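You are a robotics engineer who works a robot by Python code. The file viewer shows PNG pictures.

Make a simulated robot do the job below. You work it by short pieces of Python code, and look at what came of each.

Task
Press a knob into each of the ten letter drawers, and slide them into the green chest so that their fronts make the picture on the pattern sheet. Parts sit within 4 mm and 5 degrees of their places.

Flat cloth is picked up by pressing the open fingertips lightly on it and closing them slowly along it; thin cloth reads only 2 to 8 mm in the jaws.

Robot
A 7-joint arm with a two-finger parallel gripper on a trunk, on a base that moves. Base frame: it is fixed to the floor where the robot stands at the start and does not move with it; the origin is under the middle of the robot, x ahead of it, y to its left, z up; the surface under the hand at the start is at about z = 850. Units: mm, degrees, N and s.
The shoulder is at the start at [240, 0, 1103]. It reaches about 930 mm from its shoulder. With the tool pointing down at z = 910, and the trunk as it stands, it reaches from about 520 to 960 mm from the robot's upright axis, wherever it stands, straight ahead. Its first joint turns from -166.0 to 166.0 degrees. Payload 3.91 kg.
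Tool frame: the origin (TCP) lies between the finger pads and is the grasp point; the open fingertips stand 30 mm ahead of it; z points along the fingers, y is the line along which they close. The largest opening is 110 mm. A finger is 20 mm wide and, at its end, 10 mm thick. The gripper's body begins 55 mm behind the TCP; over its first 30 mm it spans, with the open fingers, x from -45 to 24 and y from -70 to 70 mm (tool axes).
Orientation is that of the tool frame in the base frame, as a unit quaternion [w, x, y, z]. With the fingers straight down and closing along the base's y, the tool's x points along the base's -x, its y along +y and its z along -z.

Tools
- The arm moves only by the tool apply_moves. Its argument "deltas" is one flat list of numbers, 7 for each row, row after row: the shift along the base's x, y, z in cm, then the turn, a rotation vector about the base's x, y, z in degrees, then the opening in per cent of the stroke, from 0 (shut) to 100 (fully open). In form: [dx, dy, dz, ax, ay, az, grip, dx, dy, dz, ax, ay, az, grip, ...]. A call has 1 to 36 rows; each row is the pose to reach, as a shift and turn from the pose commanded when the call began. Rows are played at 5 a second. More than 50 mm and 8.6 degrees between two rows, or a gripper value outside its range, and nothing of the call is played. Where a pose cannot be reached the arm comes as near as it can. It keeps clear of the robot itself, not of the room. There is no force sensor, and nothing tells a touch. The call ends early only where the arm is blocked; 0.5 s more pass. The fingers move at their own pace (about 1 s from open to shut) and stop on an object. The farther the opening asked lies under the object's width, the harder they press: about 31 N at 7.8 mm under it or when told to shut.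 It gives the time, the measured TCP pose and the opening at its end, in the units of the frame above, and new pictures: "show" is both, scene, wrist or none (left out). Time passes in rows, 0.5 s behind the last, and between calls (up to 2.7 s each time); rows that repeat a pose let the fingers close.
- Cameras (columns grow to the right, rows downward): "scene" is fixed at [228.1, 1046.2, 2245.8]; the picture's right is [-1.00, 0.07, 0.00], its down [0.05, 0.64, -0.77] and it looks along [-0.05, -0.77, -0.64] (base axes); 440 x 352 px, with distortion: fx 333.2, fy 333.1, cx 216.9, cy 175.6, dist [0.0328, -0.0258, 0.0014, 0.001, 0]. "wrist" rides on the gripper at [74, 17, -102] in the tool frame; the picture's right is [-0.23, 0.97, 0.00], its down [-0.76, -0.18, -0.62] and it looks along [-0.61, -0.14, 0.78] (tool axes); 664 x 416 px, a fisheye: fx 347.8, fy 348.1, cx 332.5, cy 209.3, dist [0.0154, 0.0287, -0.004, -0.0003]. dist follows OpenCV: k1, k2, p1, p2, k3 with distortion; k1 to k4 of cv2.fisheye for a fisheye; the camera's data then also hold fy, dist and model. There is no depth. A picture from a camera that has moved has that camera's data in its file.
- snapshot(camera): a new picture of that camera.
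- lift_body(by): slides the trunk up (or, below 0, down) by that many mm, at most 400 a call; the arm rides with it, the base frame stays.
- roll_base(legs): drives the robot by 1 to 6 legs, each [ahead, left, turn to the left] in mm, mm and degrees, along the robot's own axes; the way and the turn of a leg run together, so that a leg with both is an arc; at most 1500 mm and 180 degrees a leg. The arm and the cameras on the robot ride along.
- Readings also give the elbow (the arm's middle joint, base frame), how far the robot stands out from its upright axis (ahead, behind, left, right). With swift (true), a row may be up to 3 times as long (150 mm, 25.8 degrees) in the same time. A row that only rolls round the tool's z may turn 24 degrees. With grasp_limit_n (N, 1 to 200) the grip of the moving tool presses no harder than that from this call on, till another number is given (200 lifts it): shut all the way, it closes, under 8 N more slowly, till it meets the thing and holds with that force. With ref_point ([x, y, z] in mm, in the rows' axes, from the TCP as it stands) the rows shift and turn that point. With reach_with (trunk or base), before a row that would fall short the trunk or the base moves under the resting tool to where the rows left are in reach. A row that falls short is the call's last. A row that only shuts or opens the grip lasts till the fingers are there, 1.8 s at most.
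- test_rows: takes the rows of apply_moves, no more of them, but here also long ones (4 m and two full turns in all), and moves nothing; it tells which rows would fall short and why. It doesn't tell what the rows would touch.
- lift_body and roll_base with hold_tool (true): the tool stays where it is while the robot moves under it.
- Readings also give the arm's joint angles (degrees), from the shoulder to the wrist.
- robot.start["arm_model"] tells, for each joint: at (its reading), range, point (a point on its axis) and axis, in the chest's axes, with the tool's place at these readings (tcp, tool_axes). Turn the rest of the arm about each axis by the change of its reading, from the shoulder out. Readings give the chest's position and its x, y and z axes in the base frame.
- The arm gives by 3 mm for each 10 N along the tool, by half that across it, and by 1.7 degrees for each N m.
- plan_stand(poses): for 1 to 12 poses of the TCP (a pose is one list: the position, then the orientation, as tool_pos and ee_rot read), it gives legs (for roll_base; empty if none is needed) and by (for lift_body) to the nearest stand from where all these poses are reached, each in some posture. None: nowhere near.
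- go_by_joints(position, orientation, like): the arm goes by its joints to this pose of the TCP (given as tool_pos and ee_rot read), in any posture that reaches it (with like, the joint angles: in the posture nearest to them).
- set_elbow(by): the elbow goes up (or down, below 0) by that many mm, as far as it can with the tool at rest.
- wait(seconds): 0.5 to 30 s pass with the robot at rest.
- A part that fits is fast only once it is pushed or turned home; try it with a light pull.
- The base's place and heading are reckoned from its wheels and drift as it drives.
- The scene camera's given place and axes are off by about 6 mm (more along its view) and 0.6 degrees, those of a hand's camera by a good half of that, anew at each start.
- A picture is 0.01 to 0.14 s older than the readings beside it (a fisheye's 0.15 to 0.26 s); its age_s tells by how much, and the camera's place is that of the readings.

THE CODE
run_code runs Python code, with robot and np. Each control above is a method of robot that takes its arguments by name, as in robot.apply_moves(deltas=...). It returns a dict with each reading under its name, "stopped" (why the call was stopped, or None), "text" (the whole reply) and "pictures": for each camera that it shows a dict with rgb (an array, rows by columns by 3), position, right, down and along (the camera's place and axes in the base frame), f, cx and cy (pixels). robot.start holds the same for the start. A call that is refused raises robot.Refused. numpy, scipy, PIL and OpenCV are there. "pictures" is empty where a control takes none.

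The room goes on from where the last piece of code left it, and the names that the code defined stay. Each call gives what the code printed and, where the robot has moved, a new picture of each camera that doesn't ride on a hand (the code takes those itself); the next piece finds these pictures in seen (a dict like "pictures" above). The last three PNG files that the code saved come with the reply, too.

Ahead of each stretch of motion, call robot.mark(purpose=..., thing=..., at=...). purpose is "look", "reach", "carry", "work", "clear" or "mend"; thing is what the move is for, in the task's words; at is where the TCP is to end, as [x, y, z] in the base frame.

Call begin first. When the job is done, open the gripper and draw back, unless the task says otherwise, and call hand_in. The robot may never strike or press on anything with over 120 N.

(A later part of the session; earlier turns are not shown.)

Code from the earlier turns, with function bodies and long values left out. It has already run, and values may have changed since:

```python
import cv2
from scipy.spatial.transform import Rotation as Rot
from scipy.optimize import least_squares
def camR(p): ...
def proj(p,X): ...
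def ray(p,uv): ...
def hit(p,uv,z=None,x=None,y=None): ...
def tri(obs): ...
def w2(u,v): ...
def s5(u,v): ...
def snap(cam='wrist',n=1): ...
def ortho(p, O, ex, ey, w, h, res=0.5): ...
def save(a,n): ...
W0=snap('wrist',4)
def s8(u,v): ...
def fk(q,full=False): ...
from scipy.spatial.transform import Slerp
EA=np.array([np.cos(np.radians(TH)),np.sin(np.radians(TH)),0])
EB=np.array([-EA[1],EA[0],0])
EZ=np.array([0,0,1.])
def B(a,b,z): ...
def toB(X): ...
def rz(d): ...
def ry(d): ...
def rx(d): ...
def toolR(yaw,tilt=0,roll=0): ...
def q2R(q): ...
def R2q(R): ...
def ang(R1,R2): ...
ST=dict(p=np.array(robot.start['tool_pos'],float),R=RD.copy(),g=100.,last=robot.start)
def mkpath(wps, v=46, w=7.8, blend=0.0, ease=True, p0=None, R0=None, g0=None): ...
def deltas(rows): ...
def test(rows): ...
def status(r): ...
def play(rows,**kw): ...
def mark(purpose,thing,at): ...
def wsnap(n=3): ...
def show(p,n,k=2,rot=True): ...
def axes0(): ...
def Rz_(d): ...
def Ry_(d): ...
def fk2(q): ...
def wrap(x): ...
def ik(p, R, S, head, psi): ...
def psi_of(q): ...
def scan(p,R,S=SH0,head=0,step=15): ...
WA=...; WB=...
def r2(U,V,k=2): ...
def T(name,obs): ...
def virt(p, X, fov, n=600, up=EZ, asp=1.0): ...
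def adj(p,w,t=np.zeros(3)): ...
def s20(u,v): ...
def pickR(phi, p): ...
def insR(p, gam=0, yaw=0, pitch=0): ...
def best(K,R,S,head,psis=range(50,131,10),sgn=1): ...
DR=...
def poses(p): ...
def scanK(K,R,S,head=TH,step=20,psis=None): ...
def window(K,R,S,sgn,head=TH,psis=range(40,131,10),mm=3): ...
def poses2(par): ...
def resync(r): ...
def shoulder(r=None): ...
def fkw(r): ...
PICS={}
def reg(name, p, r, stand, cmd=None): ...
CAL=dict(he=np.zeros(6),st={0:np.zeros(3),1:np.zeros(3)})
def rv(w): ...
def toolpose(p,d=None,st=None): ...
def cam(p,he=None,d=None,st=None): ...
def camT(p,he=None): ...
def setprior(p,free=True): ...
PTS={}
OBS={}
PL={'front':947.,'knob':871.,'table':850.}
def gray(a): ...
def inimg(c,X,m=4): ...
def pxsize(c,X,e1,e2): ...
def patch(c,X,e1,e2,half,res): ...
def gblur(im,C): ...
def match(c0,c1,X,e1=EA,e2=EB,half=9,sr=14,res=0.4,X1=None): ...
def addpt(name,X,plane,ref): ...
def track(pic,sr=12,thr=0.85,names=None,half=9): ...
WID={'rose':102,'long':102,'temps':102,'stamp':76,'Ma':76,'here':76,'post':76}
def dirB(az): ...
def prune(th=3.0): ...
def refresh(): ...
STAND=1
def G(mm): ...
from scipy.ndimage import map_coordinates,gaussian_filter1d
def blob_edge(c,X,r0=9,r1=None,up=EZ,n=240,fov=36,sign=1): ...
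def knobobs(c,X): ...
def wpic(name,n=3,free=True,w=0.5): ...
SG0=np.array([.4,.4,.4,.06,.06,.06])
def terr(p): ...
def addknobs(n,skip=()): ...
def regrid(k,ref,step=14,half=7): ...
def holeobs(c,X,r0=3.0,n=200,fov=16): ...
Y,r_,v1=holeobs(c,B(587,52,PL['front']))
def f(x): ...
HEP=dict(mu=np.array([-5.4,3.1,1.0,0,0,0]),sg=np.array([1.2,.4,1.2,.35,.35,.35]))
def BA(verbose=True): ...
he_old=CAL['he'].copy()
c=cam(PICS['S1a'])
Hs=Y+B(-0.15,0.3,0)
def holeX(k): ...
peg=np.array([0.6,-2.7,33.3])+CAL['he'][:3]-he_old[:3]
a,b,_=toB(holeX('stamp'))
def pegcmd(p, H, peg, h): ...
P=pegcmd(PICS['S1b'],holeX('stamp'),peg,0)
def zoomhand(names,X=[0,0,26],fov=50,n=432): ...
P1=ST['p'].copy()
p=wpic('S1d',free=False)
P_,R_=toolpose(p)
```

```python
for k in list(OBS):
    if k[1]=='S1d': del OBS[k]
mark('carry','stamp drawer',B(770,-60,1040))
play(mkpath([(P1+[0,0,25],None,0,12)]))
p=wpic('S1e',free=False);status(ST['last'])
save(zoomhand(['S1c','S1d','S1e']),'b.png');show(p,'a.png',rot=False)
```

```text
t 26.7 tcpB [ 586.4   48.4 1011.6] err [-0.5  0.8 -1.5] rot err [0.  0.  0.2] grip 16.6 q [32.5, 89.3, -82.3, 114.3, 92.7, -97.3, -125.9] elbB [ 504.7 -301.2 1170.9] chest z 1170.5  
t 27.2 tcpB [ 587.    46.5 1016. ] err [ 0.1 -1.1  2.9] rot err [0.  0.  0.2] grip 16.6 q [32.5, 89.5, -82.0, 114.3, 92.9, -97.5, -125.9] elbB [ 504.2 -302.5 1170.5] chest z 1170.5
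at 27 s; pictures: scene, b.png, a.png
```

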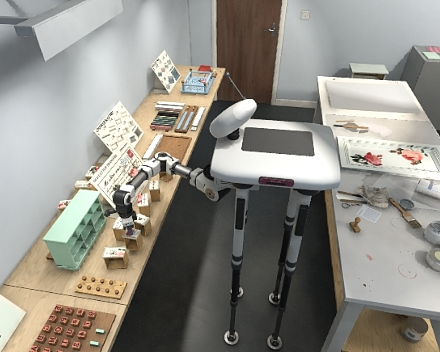

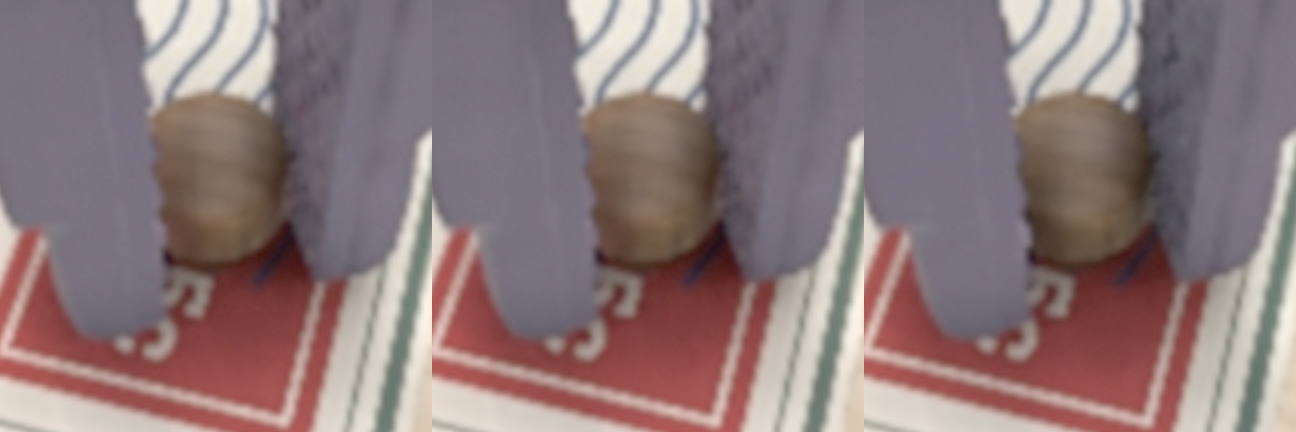

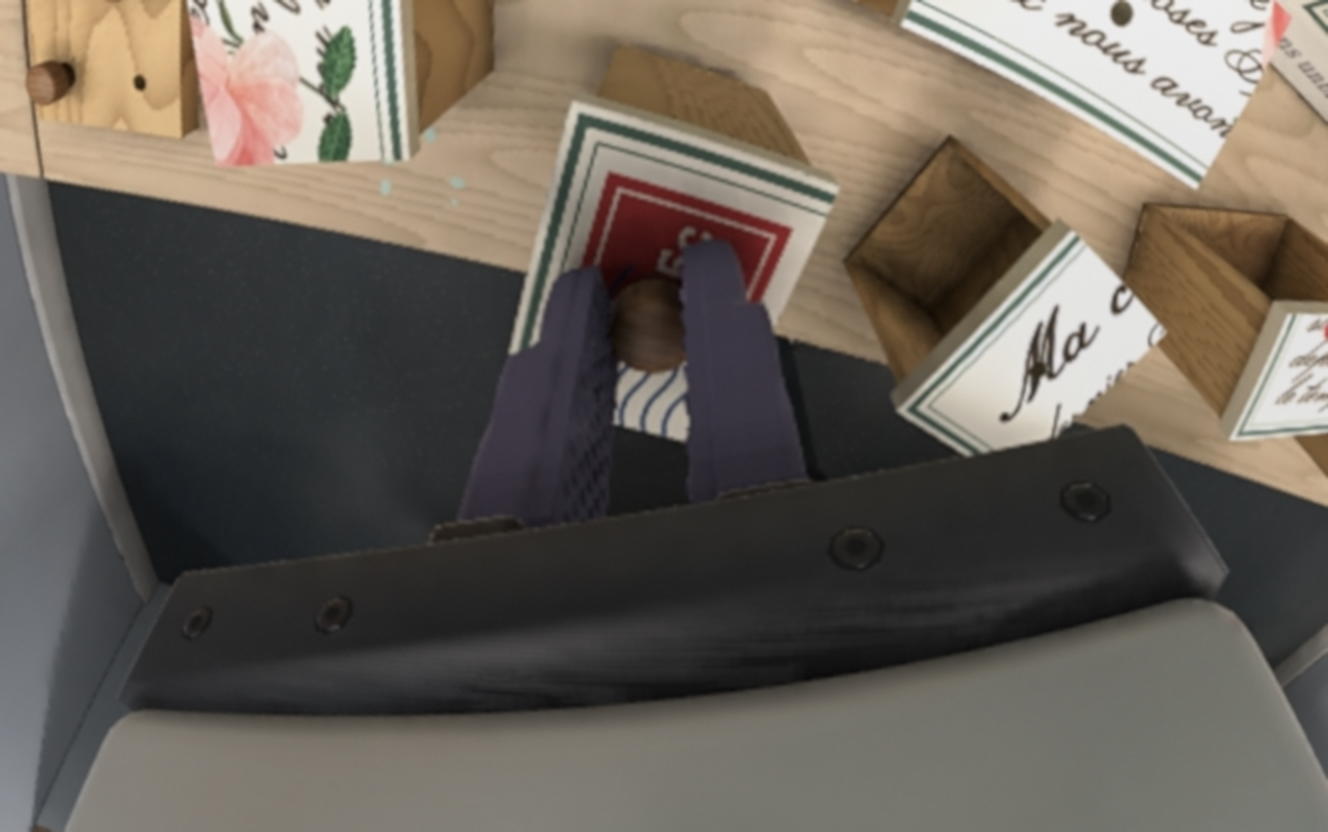

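```python
def fitrect(c,ctr,u,W,H,sr=2.5,occl=None,fix=False,e1=None,e2=None):
    # rectangle in a plane; returns centre, angle, W, H (edge = bright inside to darker outside)
    im=c['rgb'].astype(np.float32)[...,2]
    e1=EA if e1 is None else e1;e2=EB if e2 is None else e2
    x=np.array([0,0,u,W,H],float)
    def geo(x):
        U=np.cos(np.radians(x[2]))*e1+np.sin(np.radians(x[2]))*e2;Rr=np.sin(np.radians(x[2]))*e1-np.cos(np.radians(x[2]))*e2
        return ctr+x[0]*e1+x[1]*e2,U,Rr
    for it in range(3):
        C,U,Rr=geo(x);E=[]
        for side,(n_,t_,hn,ht) in enumerate([(U,Rr,x[4]/2,x[3]/2),(-U,Rr,x[4]/2,x[3]/2),(Rr,U,x[3]/2,x[4]/2),(-Rr,U,x[3]/2,x[4]/2)]):
            for s in np.arange(-ht+3,ht-2.9,1.5):
                d=np.arange(-sr-1,sr+1.01,.1);X=C+t_*s+np.outer(hn+d,n_)
                if not inimg(c,X[[0,-1]],2): continue
                uv=proj(c,X);pr=map_coordinates(im,[uv[:,1],uv[:,0]],order=3,prefilter=False) if False else map_coordinates(im,[uv[:,1],uv[:,0]],order=1)
                g=-gaussian_filter1d(pr,3,order=1)*10;g=g[10:-10];j=g.argmax()
                if g[j]>12 and 0<j<len(g)-1 and pr[:j+10].max()>120: E.append((side,X[j+10]))
        sd=np.array([e[0] for e in E]);P=np.array([e[1] for e in E])
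        def f(y):
            C,U,Rr=geo(y);N=np.array([U,-U,Rr,-Rr])[sd];h=np.array([y[4],y[4],y[3],y[3]])[sd]/2
            return np.r_[np.sum((P-C)*N,1)-h,(y[3]-W)*(5 if fix else .01),(y[4]-H)*(5 if fix else .01)]
        o=least_squares(f,x,loss='cauchy',f_scale=.15);x=o.x;sr=max(1.2,sr*.6)
    C,U,Rr=geo(x);inl=np.abs(o.fun[:-2])<.3
    return C,x[2],x[3],x[4],[int(np.sum(inl&(sd==s))) for s in range(4)]
ZF=PL['front'];ZT=PL['table']
Hs=holeX('stamp');print(toB(Hs))
for n in('WA','W1','S1a','S1b','S1c'):
    C,u,W_,H_,k=fitrect(cam(PICS[n]),Hs,87,75,56);print(n,toB(C).round(2).tolist(),round(u,2),round(W_,2),round(H_,2),k)
for n,nm,ab,u,W_ in(('WA','Ma',(580,-71),68,75),('S1a','Ma',(580,-71),68,75),('WA','rose',(637,151),100,100),('W0','rose',(637,151),100,100),('WA','long',(680,-42),-1,100)):
    C,u,W_,H_,k=fitrect(cam(PICS[n]),B(*ab,ZF),u,W_,56,sr=4);print(n,nm,toB(C).round(2).tolist(),round(u,2),round(W_,2),round(H_,2),k)
save(np.hstack([ortho(cam(PICS['S1a']),B(700,110,ZF),-EB,-EA,240,180,.2)]),'a.png')
save(np.hstack([ortho(cam(PICS['S1b']),B(700,110,ZT),-EB,-EA,240,180,.2)]),'b.png')
```

```text
[583.6  46.8 953.6]
WA [583.84, 46.68, 953.56] 86.92 75.66 57.51 [43, 21, 29, 26]
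W1 [584.09, 46.64, 953.56] 87.08 74.4 57.86 [34, 28, 32, 2]
S1a [583.67, 46.55, 953.56] 86.87 75.0 56.84 [40, 25, 34, 0]
S1b [583.67, 46.6, 953.56] 86.69 74.92 56.75 [45, 21, 34, 10]
S1c [583.65, 46.93, 953.56] 86.8 74.93 56.77 [39, 20, 34, 10]
WA Ma [579.1, -75.05, 953.56] 72.29 75.38 57.53 [31, 14, 11, 24]
S1a Ma [579.36, -74.66, 953.56] 72.28 75.22 55.6 [47, 7, 31, 34]
WA rose [635.55, 149.78, 953.56] 100.42 96.42 52.63 [46, 61, 29, 16]
W0 rose [635.39, 152.44, 953.56] 100.49 98.18 57.22 [33, 52, 1, 11]
WA long [679.94, -43.81, 953.56] -2.8 101.62 58.0 [13, 53, 10, 13]
at 27 s; pictures: a.png, b.png
```

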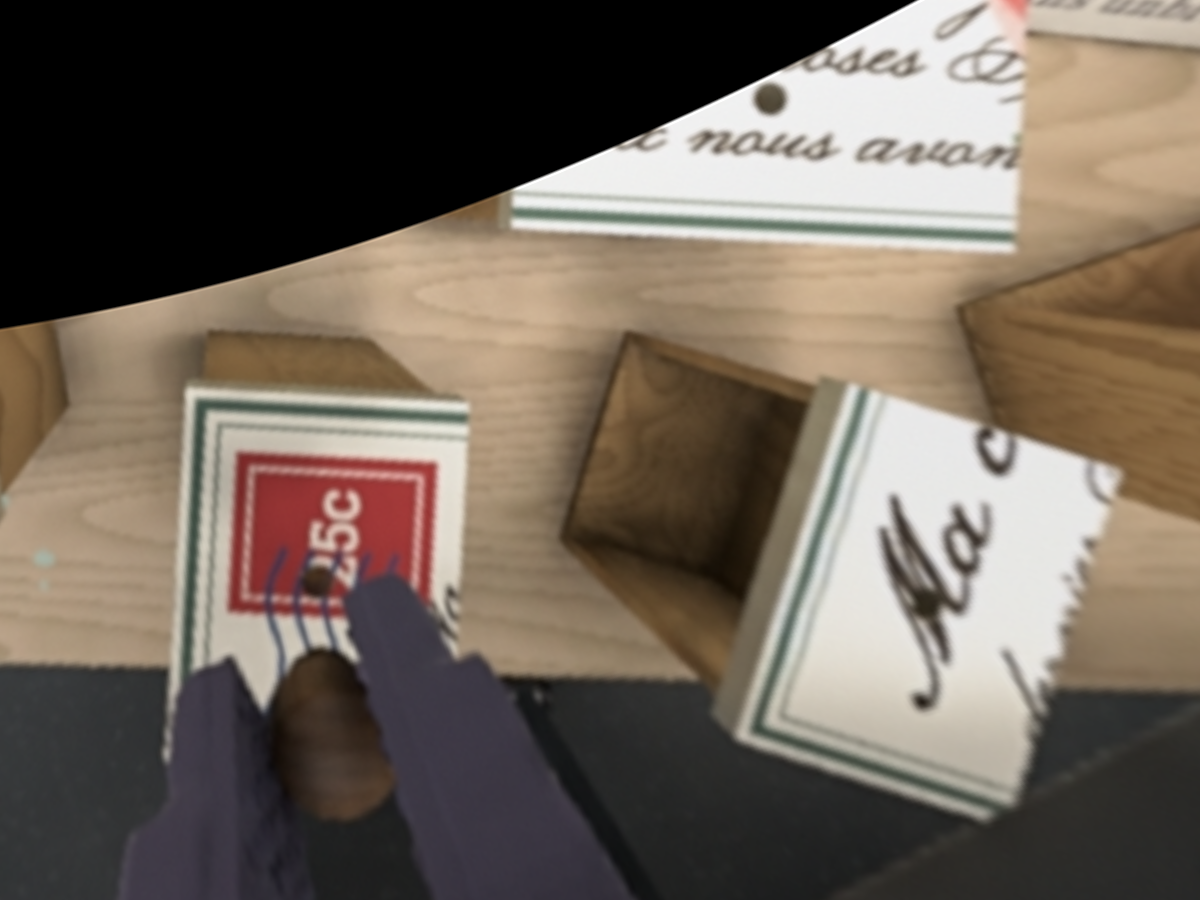

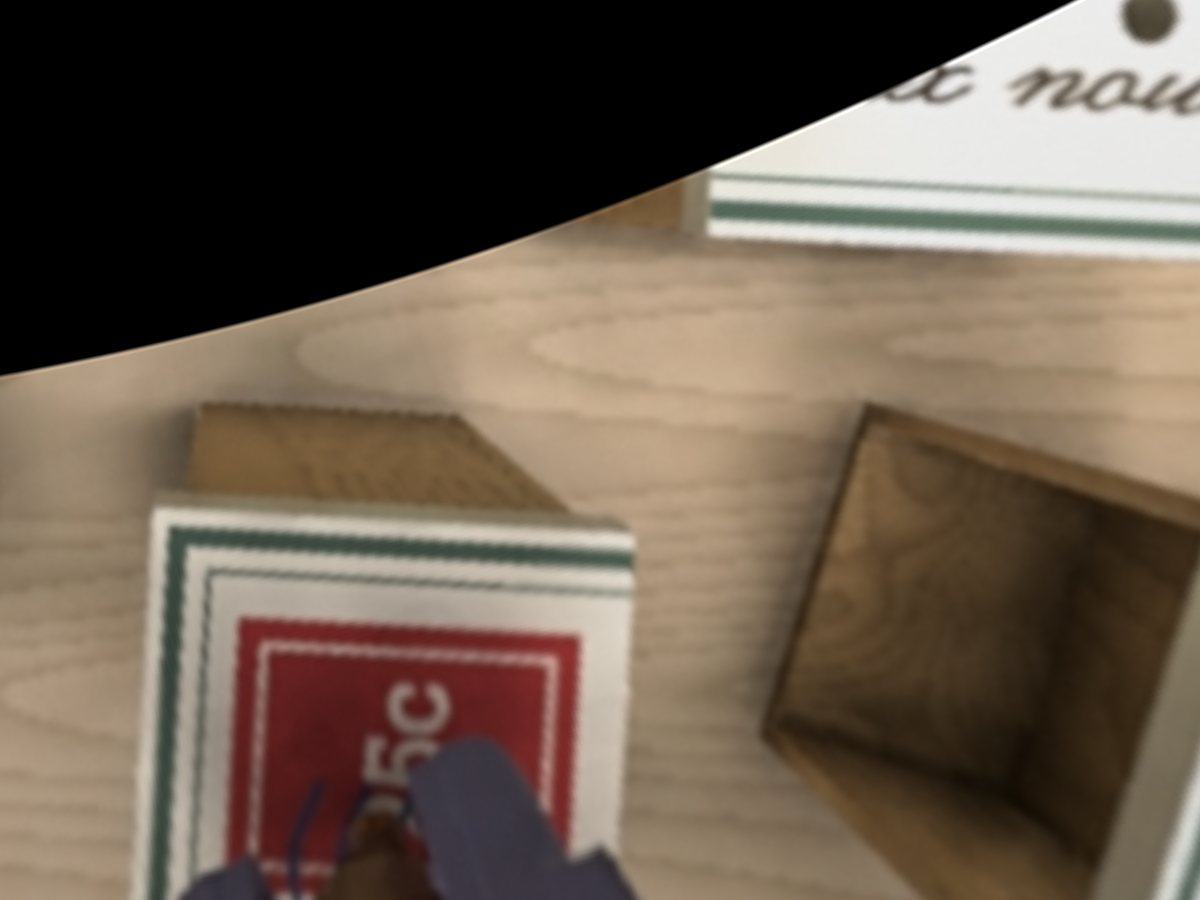

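```python
DRW={'stamp':dict(C=B(583.65,46.7,ZF),u=86.8)}
c0,cA,cB=[cam(PICS[n]) for n in('W0','WA','WB')]
def old(p,U,V): return proj(p,B(798,240-U*.4,1100-V*.4))[0]
X1=T('X mid/right low',[(cA,old(WA,599,379)),(cB,old(WB,601,1020-650)),(c0,old(W0,581,372))])
X2=T('X left low',[(cA,old(WA,342,372)),(cB,old(WB,348,1012-650))])
X3=T('X right up',[(cA,old(WA,599,226)),(cB,old(WB,601,870-650)),(c0,old(W0,581,224))])
X4=T('R low',[(cA,old(WA,852,386)),(cB,old(WB,849,1025-650)),(c0,old(W0,836,378))])
X5=T('R up',[(cA,old(WA,852,233)),(cB,old(WB,849,875-650)),(c0,old(W0,836,227))])
X6=T('R top',[(cB,old(WB,849,732-650)),(c0,old(W0,836,88))])
CH=dict(O=B(803,55,1013),yaw=-2.0)
def chax(ch=None):
    ch=ch or CH;n=dirB(ch['yaw']);return n,dirB(ch['yaw']-90)   # inward, right
def chimg(c,x0=-180,z0=90,w=360,h=260,res=.3,dep=0):
    n,r=chax();return ortho(c,CH['O']+r*x0+EZ*z0+n*dep,r,-EZ,w,h,res)
save(chimg(c0),'a.png');save(chimg(cA),'b.png');save(chimg(cB),'c.png')
```

```text
X mid/right low [810.2   1.4 948.6] [[0.0, -0.2], [0.2, 0.4], [-0.0, -0.2]]
X left low [811.8 105.2 949.7] [[-0.0, -0.1], [0.0, 0.1]]
X right up [ 810.3    1.7 1009.3] [[0.0, -0.6], [0.1, 0.4], [-0.1, 0.1]]
R low [807.6 -99.7 948.9] [[0.0, -0.1], [0.1, 0.2], [-0.0, -0.2]]
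R up [ 807.4  -99.5 1009.8] [[-0.0, -0.2], [0.2, 0.4], [-0.0, -0.2]]
R top [ 807.4  -99.1 1066.5] [[-0.1, -0.2], [-0.0, 0.1]]
at 27 s; pictures: a.png, b.png, c.png
```

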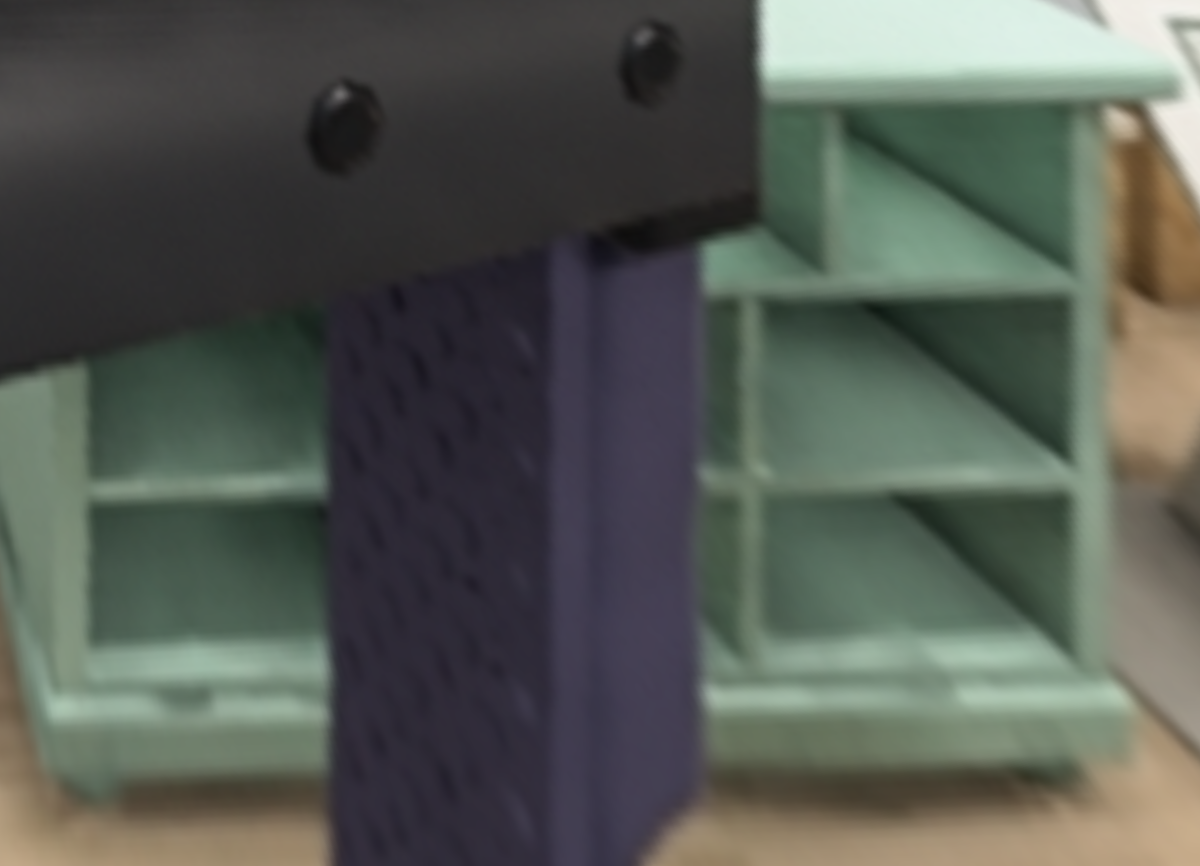

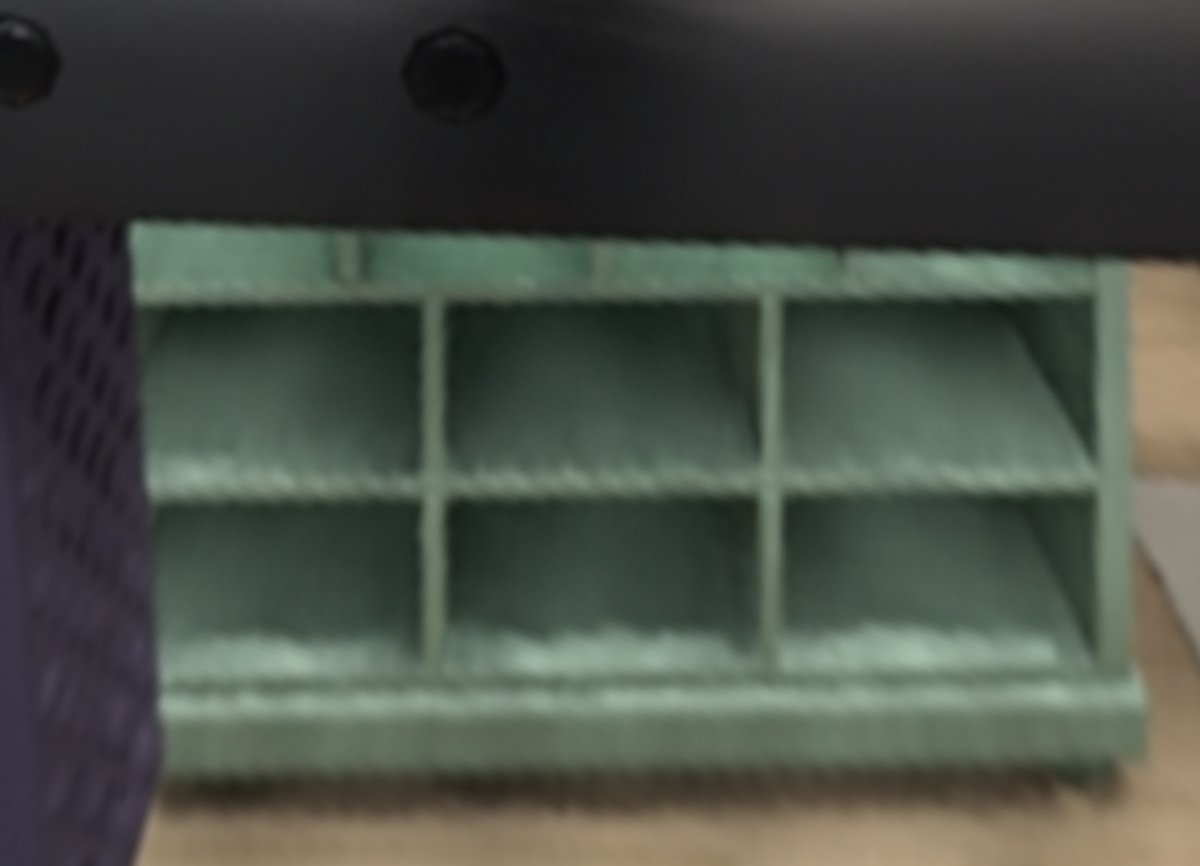

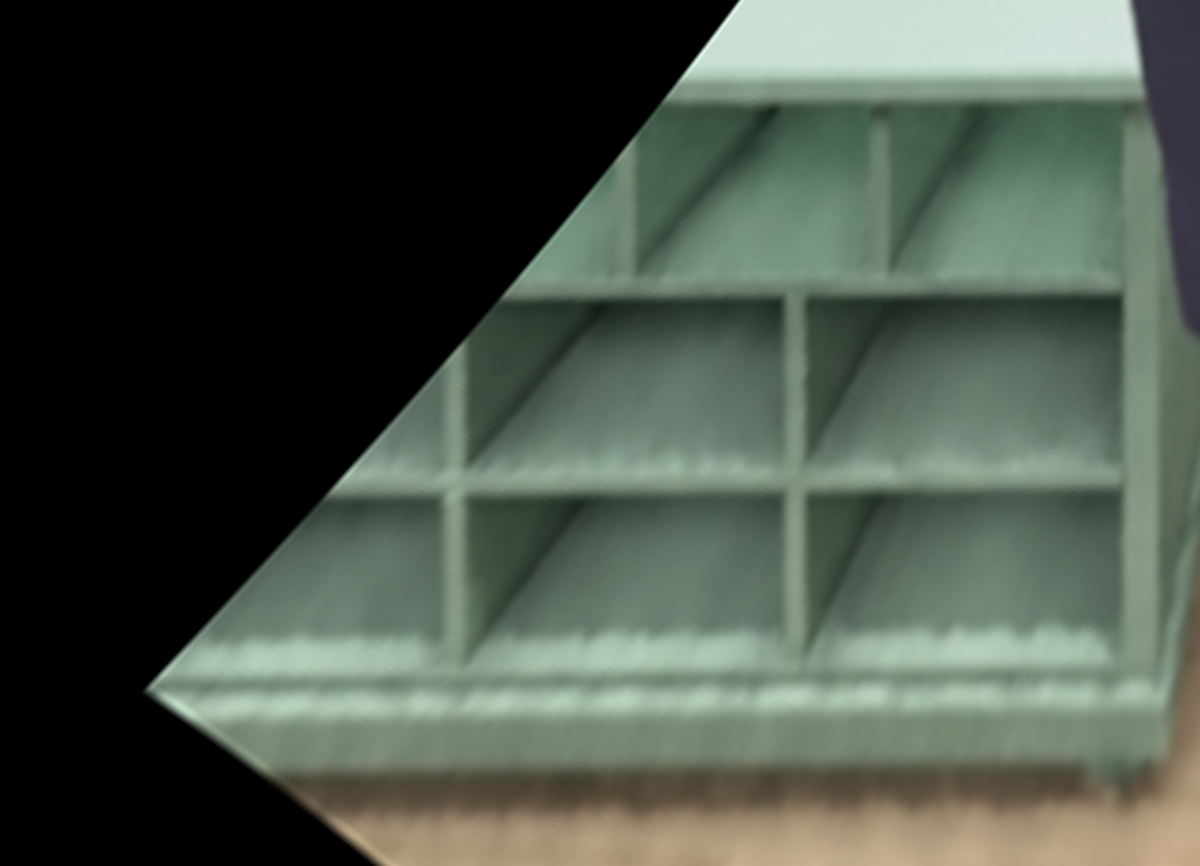

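```python
CH=dict(O=B(811,53.3,1009.5),yaw=-1.2,px=103.7,pz=60.3)
DEP=ZF-ZT
def boxpts(lo,hi,st=12):
    g=[np.linspace(l,h,max(2,int((h-l)/st)+1)) for l,h in zip(lo,hi)];P=np.array(np.meshgrid(*g)).reshape(3,-1).T
    return P[np.any((P==np.array(lo))|(P==np.array(hi)),1)]
def frame(e1,e2): return np.c_[e1,e2,np.cross(e1,e2)]
FW={k:(100.6 if k in('rose','long','temps','m8','m9','m10') else 74.9) for k in list(DR)+['m8','m9','m10']};FH=56.8
DR.update(Ma=(579.3,-74.8,72.3),rose=(636.5,151,100.4),long=(680,-43.8,-2.8),temps=(616,-224,20),here=(591,-349,199),post=(582,-531,65),m8=(1018,-128,-72),m9=(1006,-298,-82),m10=(1011,-422,3))
WID.update(m8=102,m9=102,m10=102)
STANDING=set(DR)-{'stamp'};INCHEST=set()
def slot(k):
    n,r=chax();i,j={'Ma':(-1.125,.5),'here':(-.375,.5),'post':(.375,.5),'stamp':(1.125,.5),'m10':(-1,-.5),'m9':(0,-.5),'m8':(1,-.5),'temps':(-1,-1.5),'long':(0,-1.5),'rose':(1,-1.5)}[k]
    return CH['O']+r*i*CH['px']+EZ*j*CH['pz']
def obstacles():
    n,r=chax();o={}
    o['table']=(B(815,0,ZT-20),frame(EA,EB),np.array([305,2000,20]))
    o['wall']=(B(1205,0,1300),frame(dirB(-1.5),dirB(88.5)),np.array([95,2000,600]))
    o['chest']=(CH['O']+n*52+EZ*(965-1009.5),frame(n,-r),np.array([58,172,116]))
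    e2=dirB(83.6);e1=dirB(-6.4);sl=np.radians(58);up=e1*np.cos(sl)+EZ*np.sin(sl)
    o['sheet']=(B(695,-352,855)+up*153,frame(up,e2),np.array([158,210,6]))
    o['sheetfoot']=(B(790,-360,880),frame(e1,e2),np.array([70,205,30]))
    o['tray']=(B(667,284,866),frame(EA,EB),np.array([115,43,17]))
    o['letters']=(B(680,510,865),frame(EA,EB),np.array([135,125,20]))
    for k in STANDING:
        a,b,u=DR[k];o[k]=(B(a,b,(ZT+ZF)/2),frame(dirB(u),dirB(u+90)),np.array([FH/2,FW[k]/2,DEP/2]))
    for k in INCHEST: o['knob_'+k]=(slot(k)-n*12,frame(n,-r),np.array([12,9,9]))
    return o
def sdbox(P,bx):
    d=np.abs((P-bx[0])@bx[1])-bx[2];return np.linalg.norm(np.maximum(d,0),axis=1)+np.minimum(d.max(1),0)
def toolparts(g):
    w=g*.55
    return {'fingers':(np.vstack([boxpts([-9,w,-55],[9,w+12,30],9),boxpts([-9,-w-12,-55],[9,-w,30],9)]),0),'body':(boxpts([-45,-max(62,w+15),-125],[24,max(62,w+15),-55]),0),
            'camera':(np.array([[69,20,-101.],[80,22,-118],[55,14,-125]]),22),'wrist':(np.array([[0,0,z] for z in(-140.,-160,-180)]),45),'j6':(np.array([[0,0,-205.]]),62)}
def check(rows,held=None,ign=(),psi=88,thr=25,S=None,quiet=False):
    S_,h=shoulder();S=S_ if S is None else S;ob=obstacles();worst={};qs=[]
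    pr=(ST['p'],ST['R'],ST['g']);fine=[]
    for rw in rows:
        fine+=[((pr[0]+rw[0])/2,Rot.from_matrix([pr[1],rw[1]]).mean().as_matrix(),rw[2]),rw];pr=rw
    st=CAL['st'][STAND];Hh=Rz_(st[2]);c0_=B(700,0,0)
    def wd(X): return (X-c0_)@Hh.T+c0_+[st[0],st[1],0]
    for i,(p,R,g) in enumerate(fine):
        parts={k:(P@R.T+p,r) for k,(P,r) in toolparts(max(g,15)).items()}
        if held:
            k,t,Rd=held;parts['held']=((boxpts([-FW[k]/2,-FH/2,-DEP],[FW[k]/2,FH/2,0])@Rd.T+t)@R.T+p,0)
        L=[x for x in ik(p,R,S,h,psi) if x[0][5]<0]
        if L:
            q,E,m=L[0];qs.append(q);parts['forearm']=(np.linspace(p-205*R[:,2],E,10),48);parts['elbow']=(E[None],70)
        else: print('no ik at row',i//2)
        for a,(P,r) in parts.items():
            P=wd(P)
            for b,bx in ob.items():
                if (a,b) in ign or b in ign: continue
                d=sdbox(P,bx).min()-r
                if d<worst.get((a,b),(thr,))[0]: worst[(a,b)]=(round(d),i//2)
    qs=np.array(qs)
    if not quiet: print(len(rows),'rows; near:',worst,'\n q min',qs.min(0).round(0),'max',qs.max(0).round(0))
    return worst
def drawer_in_tool(p,C,u):
    P_,R_=toolpose(p);Rd=np.c_[dirB(u-90),dirB(u),EZ];return (C-P_)@R_,R_.T@Rd
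def toodo(P,R):
    st=CAL['st'][STAND];Hh=Rz_(st[2]);c0_=B(700,0,0);return Hh.T@(P-c0_-[st[0],st[1],0])+c0_,Hh.T@R
def inspose(k,t,Rd,gap,dx=0,dz=0,pitch=0,yaw=0):
    # tool pose with the middle of the drawer's back `gap` in front of the chest face
    n,r=chax();Rw=Rz_(yaw)@rv(r*pitch)@np.c_[r,EZ,-n];back=slot(k)-n*gap+r*dx+EZ*dz;C=back+Rw[:,2]*DEP
    R=Rw@Rd.T;return toodo(C-R@t,R)
BA(False);refresh()
C,u,_,_,_=fitrect(cam(PICS['S1c']),holeX('stamp'),86.8,74.9,56.8);t_,Rd_=drawer_in_tool(PICS['S1c'],C,u);print(t_,Rd_,u)
HELD=('stamp',t_,Rd_)
Pi,Ri=inspose(*HELD,gap=30);print(toB(Pi),toB(Ri.T))
def slerp(R1,R2,s): return Slerp([0,1],Rot.from_matrix([R1,R2]))(s).as_matrix()
R0=ST['R'];P0=ST['p']
wps=[(P0+[0,0,95],R0,0),(B(600,20,1135),slerp(R0,Ri,.3),0),(B(622,-30,1100),slerp(R0,Ri,.7),0),(Pi,Ri,0)]
rows=mkpath(wps,blend=.8);check(rows,HELD);test(rows);
```

```text
[-3.  -0.4 34.3] [[ 0.9  0.5 -0. ]
 [ 0.5 -0.9 -0. ]
 [-0.  -0.  -1. ]] 86.76069972362087
[ 640.3  -62.7 1040.8] [[-0.  -0.9  0.5]
 [-0.  -0.5 -0.9]
 [ 1.  -0.  -0. ]]
19 rows; near: {('held', 'chest'): (24, 18), ('body', 'Ma'): (11, 18)} 
 q min [  33.   84. -115.  112.  -24.  -96. -127.] max [ 62. 102. -71. 149. 104. -69. -22.]
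would fall short: row 14, 15, 16, 17, 18, 19 (row 14: joint 4 at its end (1 is at the shoulder); short by 10.0 mm and 7.0 degrees; another posture of the arm reaches the last pose; with reach_with the robot looks for a place from which the rows are in reach)
at 27 s; pictures: scene
```

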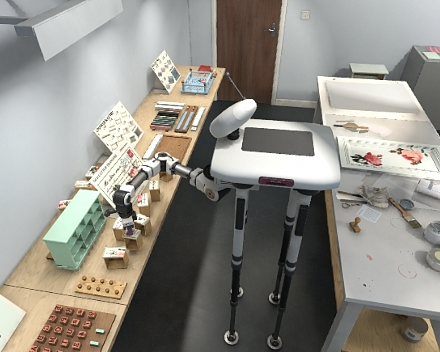

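```python
Pi,Ri=inspose(*HELD,gap=15)
wps=[(P0+[0,0,95],R0,0),(B(612,47,1130),slerp(R0,Ri,.3),0),(B(645,25,1092),slerp(R0,Ri,.68),0),(B(652,-35,1050),slerp(R0,Ri,.95),0),(Pi,Ri,0)]
rows=mkpath(wps,blend=.8);check(rows,HELD);r=test(rows)
if 'short' not in r['text']:
    mark('carry','stamp drawer',Pi)
    play(rows);p=wpic('S1f');status(ST['last']);show(p,'a.png',rot=False)
```

```text
19 rows; near: {('held', 'chest'): (9, 18), ('body', 'Ma'): (11, 18)} 
 q min [  33.   84. -114.  112.  -23.  -96. -127.] max [ 55. 102. -73. 143. 104. -72. -22.]
every row is in reach
t 32.2 tcpB [ 656.5  -64.7 1039.2] err [ 1.3 -1.7 -1.6] rot err [ 0.2  0.1 -0. ] grip 16.6 q [63.0, 63.8, -108.0, 140.7, -28.5, -80.8, -40.9] elbB [ 356.6 -406.  1001. ] chest z 1166.5  
t 32.7 tcpB [ 656.5  -64.6 1039.1] err [ 1.2 -1.6 -1.7] rot err [0.2 0.  0.1] grip 16.6 q [63.0, 63.8, -108.1, 140.7, -28.5, -80.9, -40.9] elbB [ 356.6 -406.  1001. ] chest z 1166.5
at 33 s; pictures: scene, a.png
```

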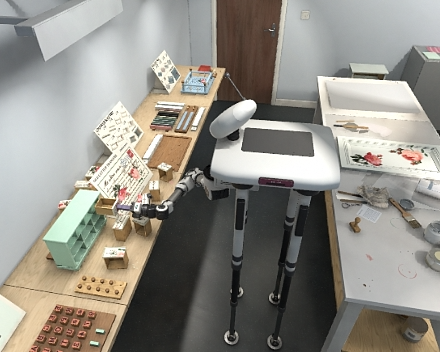

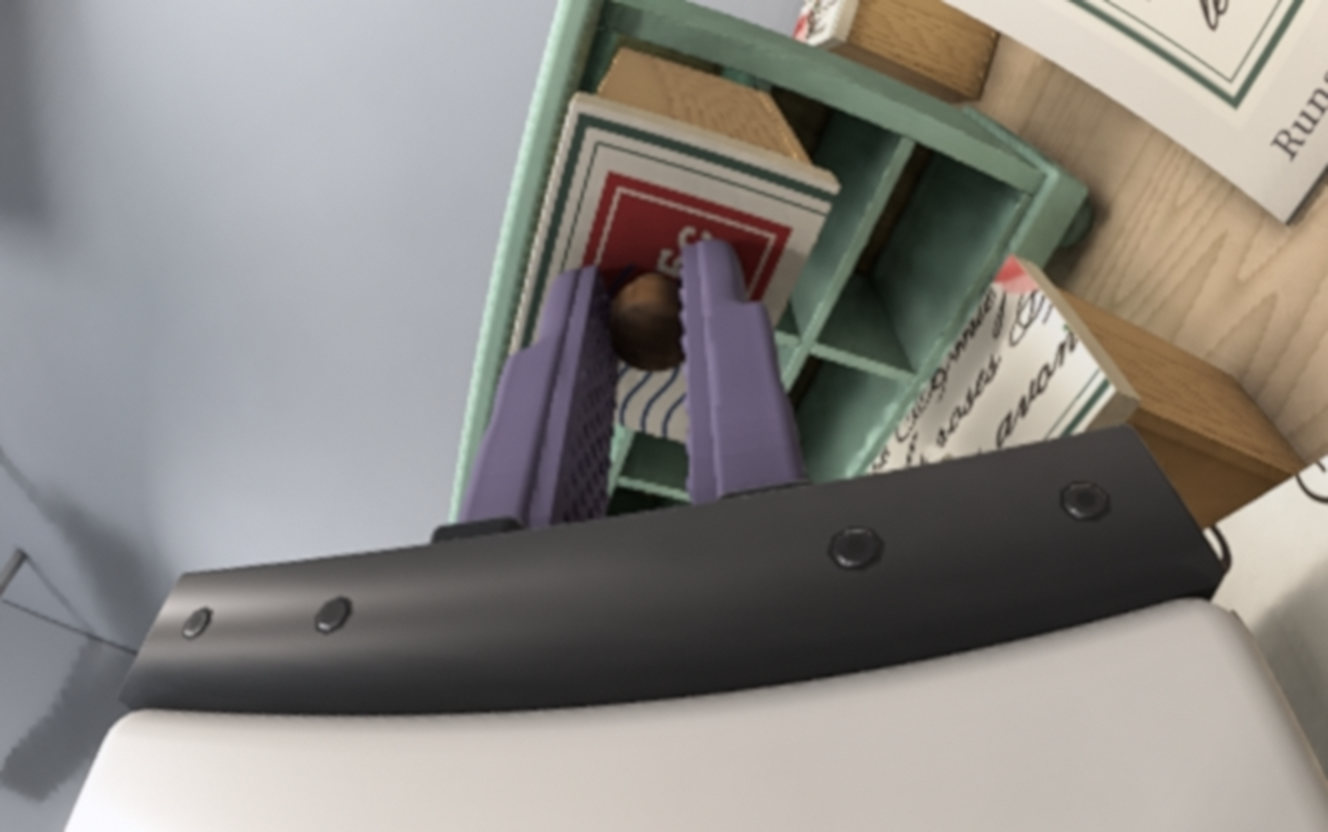

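```python
for k in PTS:
    if k.startswith('stamp'): PTS[k]['live']=False
track('S1f',sr=4,thr=.85)
c=cam(PICS['S1f'])
def grid(im,x0,z0,res,step=10):
    im=im.copy()
    for x in np.arange(np.ceil(x0/step)*step,x0+im.shape[1]*res,step):
        u=int(round((x-x0)/res));cv2.line(im,(u,0),(u,8),(255,255,0),1);cv2.putText(im,'%d'%x,(u-10,20),0,.35,(255,255,0),1)
    for z in np.arange(np.floor(z0/step)*step,z0-im.shape[0]*res,-step):
        v=int(round((z0-z)/res));cv2.line(im,(0,v),(8,v),(255,255,0),1);cv2.putText(im,'%d'%z,(10,v+4),0,.35,(255,255,0),1)
    return im
def bright(v,g=.7): return np.clip((v/255.)**g*275,0,255).astype(np.uint8)
save(grid(bright(chimg(c,-20,85,210,240,.2)),-20,85,.2),'a.png')
vs=[virt(camT(PICS[k]),t_+Rd_@[36,0,-70],110,640,up=Rd_[:,1])['rgb'] for k in('S1c','S1f')];save(bright(np.hstack(vs)),'b.png')
```

```text
S1f matched 1 [ 1.7 -1.3]
at 33 s; pictures: a.png, b.png
```

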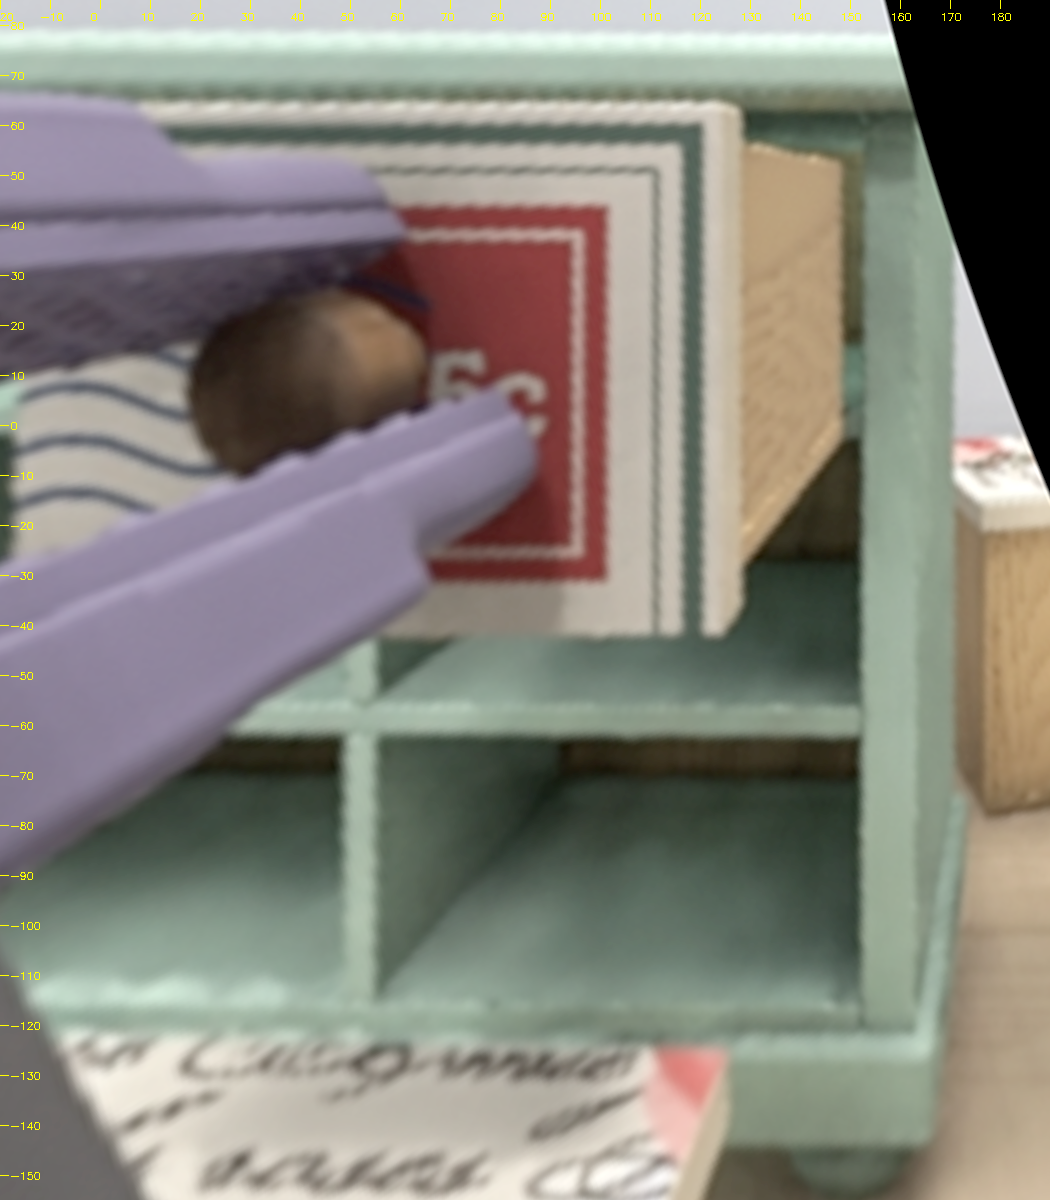

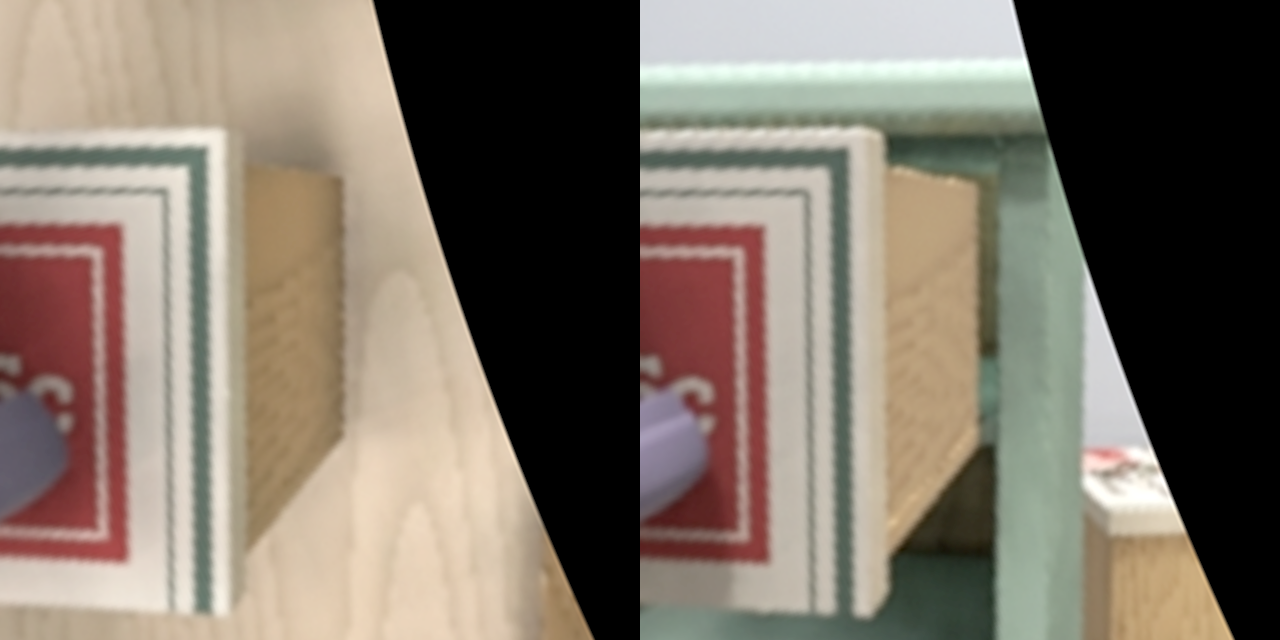

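```python
def hidden(o,X,boxes,end=1.5):
    h=np.zeros(len(X),bool);D=X-o;L=np.linalg.norm(D,axis=1)
    for c_,R_,hf in boxes:
        oo=(o-c_)@R_;d=(D/L[:,None])@R_;d=np.where(np.abs(d)<1e-9,1e-9,d)
        t1=(-hf-oo)/d;t2=(hf-oo)/d;tn=np.minimum(t1,t2).max(1);tf=np.maximum(t1,t2).min(1)
        h|=(tn<tf)&(tf>0)&(tn<L-end)
    return h
def handboxes(P,R,grip,m=1.5):
    w=grip/2;o=[]
    for s in(-1,1):
        o.append((P+R@[0,s*(w+5),15],R,np.array([10,5.5,16])+m));o.append((P+R@[0,s*(w+9),-25],R,np.array([13,10,36])+m))
    o.append((P+R@[-10,0,-95],R,np.array([33,66,42])+m));return o
def drawerboxes(k,C,Rw,m=1.5,knob=True):
    o=[(C+Rw@[0,0,-3.5],Rw,np.array([FW[k]/2,FH/2,3.5])+m),(C+Rw@[0,-1,-DEP/2],Rw,np.array([FW[k]/2-2.5,25.5,DEP/2])+m)]
    if knob: o.append((C+Rw@[0,0,9],Rw,np.array([9,9,9])+m))
    return o
def standboxes(ks): return [b for k in ks for b in drawerboxes(k,B(DR[k][0],DR[k][1],ZF),np.c_[dirB(DR[k][2]-90),dirB(DR[k][2]),EZ],3,False)]
def edgefind(c,X,Tn,s=3.,thr=4,sig=.7):
    # strongest colour edge along the image normal, for 3D points X with tangents Tn
    uv=proj(c,X);t=proj(c,X+Tn*.5)-uv;t/=np.linalg.norm(t,axis=1)[:,None];nn=np.c_[-t[:,1],t[:,0]]
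    d=np.arange(-s-2,s+2.01,.2);im=c['rgb'].astype(np.float32);pr=0
    for a in(-1.5,-.5,.5,1.5):
        U=uv[:,None,:]+nn[:,None,:]*d[None,:,None]+t[:,None,:]*a
        pr=pr+cv2.remap(im,U[...,0].astype(np.float32),U[...,1].astype(np.float32),cv2.INTER_CUBIC)/4
    g=np.linalg.norm(gaussian_filter1d(pr,sig/.2*.6,axis=1,order=1)*5,axis=2)[:,10:-10];dd=d[10:-10]
    loc=np.zeros_like(g,bool);loc[:,1:-1]=(g[:,1:-1]>=g[:,:-2])&(g[:,1:-1]>=g[:,2:])
    sc=np.where(loc,g*np.exp(-.5*(dd/(s*.9))**2),0);j=sc.argmax(1);i=np.arange(len(j));ok=(g[i,j]>thr)&loc[i,j]
    ok&=(uv[:,0]>s+3)&(uv[:,0]<660-s)&(uv[:,1]>s+3)&(uv[:,1]<412-s)
    jj=np.clip(j,1,g.shape[1]-2);den=g[i,jj-1]-2*g[i,jj]+g[i,jj+1];off=np.where(den<0,.5*(g[i,jj-1]-g[i,jj+1])/np.minimum(den,-1e-6),0)
    return uv+nn*(dd[j]+off*.2)[:,None],nn,ok,g[i,j]
def seg(P0,P1,n): 
    P0=np.array(P0,float);P1=np.array(P1,float);return np.linspace(P0,P1,n),np.tile((P1-P0)/np.linalg.norm(P1-P0),(n,1))
CP=np.array([811,53.3,1010.5,-1.2,103.6,59.5,6.,6.,60.])  # a,b,z,yaw,px,pz,tv,th,ztop
def chestpts(cp):
    px,pz,tv,th,zt=cp[4:];S_=[];lab=[]
    for i in(-1,0,1):
        for nm,z in(('s1lo',-th/2),('s2lo',-pz-th/2),('s1up',th/2),('s2up',-pz+th/2)): S_.append(seg([i*px-px/2+8,z],[i*px+px/2-8,z],12));lab+=[nm]*12
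        for r_ in(0,1):
            for s in(-1,1): S_.append(seg([i*px+s*(px-tv)/2,-r_*pz-8],[i*px+s*(px-tv)/2,-r_*pz-pz+8],8));lab+=['v%d%+d'%(i,s)]*8
    for i in(-1.5,-.5,.5,1.5):
        for s in(-1,1): S_.append(seg([i*.75*px+s*(.75*px-tv)/2,8],[i*.75*px+s*(.75*px-tv)/2,46],7));lab+=['t%.1f%+d'%(i,s)]*7
    P=np.vstack([s[0] for s in S_]);Tn=np.vstack([s[1] for s in S_]);M=np.array([dirB(cp[3]-90),EZ])
    return B(*cp[:3])+P@M,Tn@M,np.array(lab)
def setCH(cp): CH.update(O=B(*cp[:3]),yaw=cp[3],px=cp[4],pz=cp[5])
def occl(p):
    P_,R_=toolpose(p);o=handboxes(P_,R_,p['grip'])+standboxes(p['standing'])
    if p.get('held'): k,t,Rd=p['held'];o+=drawerboxes(k,P_+R_@t,R_@Rd,3)
    n,r=chax()
    for k in p['inchest']: o+=drawerboxes(k,slot(k)-n*7,np.c_[r,EZ,-n],2)[::2]
    return o
def chestedges(p,cp,s=2.5,d=None):
    X,Tn,lab=chestpts(cp);c=cam(p,d=d);vis=~hidden(c['position'],X,occl(p))
    uv,nn,ok,g=edgefind(c,X,Tn,s);ok&=vis
    # shelf top edges and side faces are weak when seen from far: keep only well resolved ones
    w=np.clip(g/15,.3,1);L=np.linalg.norm(X-c['position'],axis=1)
    ok&=~(np.char.endswith(lab,'up')&(L>330))
    return np.where(ok)[0],uv[ok],nn[ok],w[ok]
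def fitchest(names,free=range(9),ss=(4,2.5,1.5),verbose=True,sg=None):
    global CP
    free=list(free);D={n:PICS[n]['d'].copy() for n in names};D0={n:PICS[n].get('dba',PICS[n]['d']).copy() for n in names};cp=CP.copy()
    for s in ss:
        E={n:chestedges(PICS[n],cp,s,D[n]) for n in names}
        def f(x,parts=False):
            cq=cp.copy();cq[free]=x[:len(free)];X=chestpts(cq)[0];o=[];pri=[]
            for i,n in enumerate(names):
                d=x[len(free)+6*i:][:6];idx,uv,nn,w=E[n];e=np.sum((proj(cam(PICS[n],d=d),X[idx])-uv)*nn,1)
                if parts: o.append(e);continue
                e=e*w/.6;o.append(np.sign(e)*np.sqrt(np.log1p(e*e)));pri.append((d-D0[n])/(PICS[n].get('sgc',np.array([.6,.6,.6,.1,.1,.1])) if sg is None else sg))
            return o if parts else np.concatenate(o+pri+[(x[:len(free)]-CP[free])/5])
        o=least_squares(f,np.r_[cp[free],np.concatenate([D[n] for n in names])],x_scale=1.);cp[free]=o.x[:len(free)]
        for i,n in enumerate(names): D[n]=o.x[len(free)+6*i:][:6]
    if verbose:
        print('chest',cp.round(2).tolist());lab=chestpts(cp)[2]
        for n,e in zip(names,f(o.x,True)): print(' ',n,len(e),'mad %.2f'%np.median(np.abs(e)),(D[n]-D0[n]).round(2).tolist())
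    return cp,D
for n in('W0','WA','WB'): PICS[n].update(standing=set(DR),inchest=set())
PICS['S1f'].update(standing=set(STANDING),inchest=set(),held=HELD,sgc=np.array([1,1,1,.12,.12,.12]))
OBS={k:v for k,v in OBS.items() if k[1]!='S1f'}
cp,D=fitchest(['W0','WA','WB','S1f']);CP=cp;setCH(cp)
def overlay(c,segs,X,fov,up=EZ,n=900,asp=1.0):
    v=virt(c,X,fov,n,up=up,asp=asp);im=bright(v['rgb']).copy()
    for P,col in segs:
        for u in proj(v,P): cv2.circle(im,(int(round(u[0])),int(round(u[1]))),1,col,-1)
    return im
c=cam(PICS['S1f'],d=D['S1f']);X=chestpts(cp)[0];X=X[~hidden(c['position'],X,occl(PICS['S1f']))]
save(overlay(c,[(X,(255,0,0))],slot('m8'),260,n=1100),'a.png')
```

```text
chest [811.22, 53.57, 1010.0, -1.39, 103.81, 59.95, 6.08, 6.35, 60.0]
  W0 55 mad 0.09 [0.03, -0.0, 0.11, -0.0, -0.02, -0.01]
  WA 97 mad 0.17 [0.09, -0.08, -0.02, 0.02, -0.02, -0.0]
  WB 130 mad 0.06 [0.1, 0.06, 0.03, 0.01, -0.02, -0.0]
  S1f 54 mad 0.11 [-0.64, 0.04, -0.31, -0.05, 0.04, 0.03]
at 33 s; pictures: a.png
```

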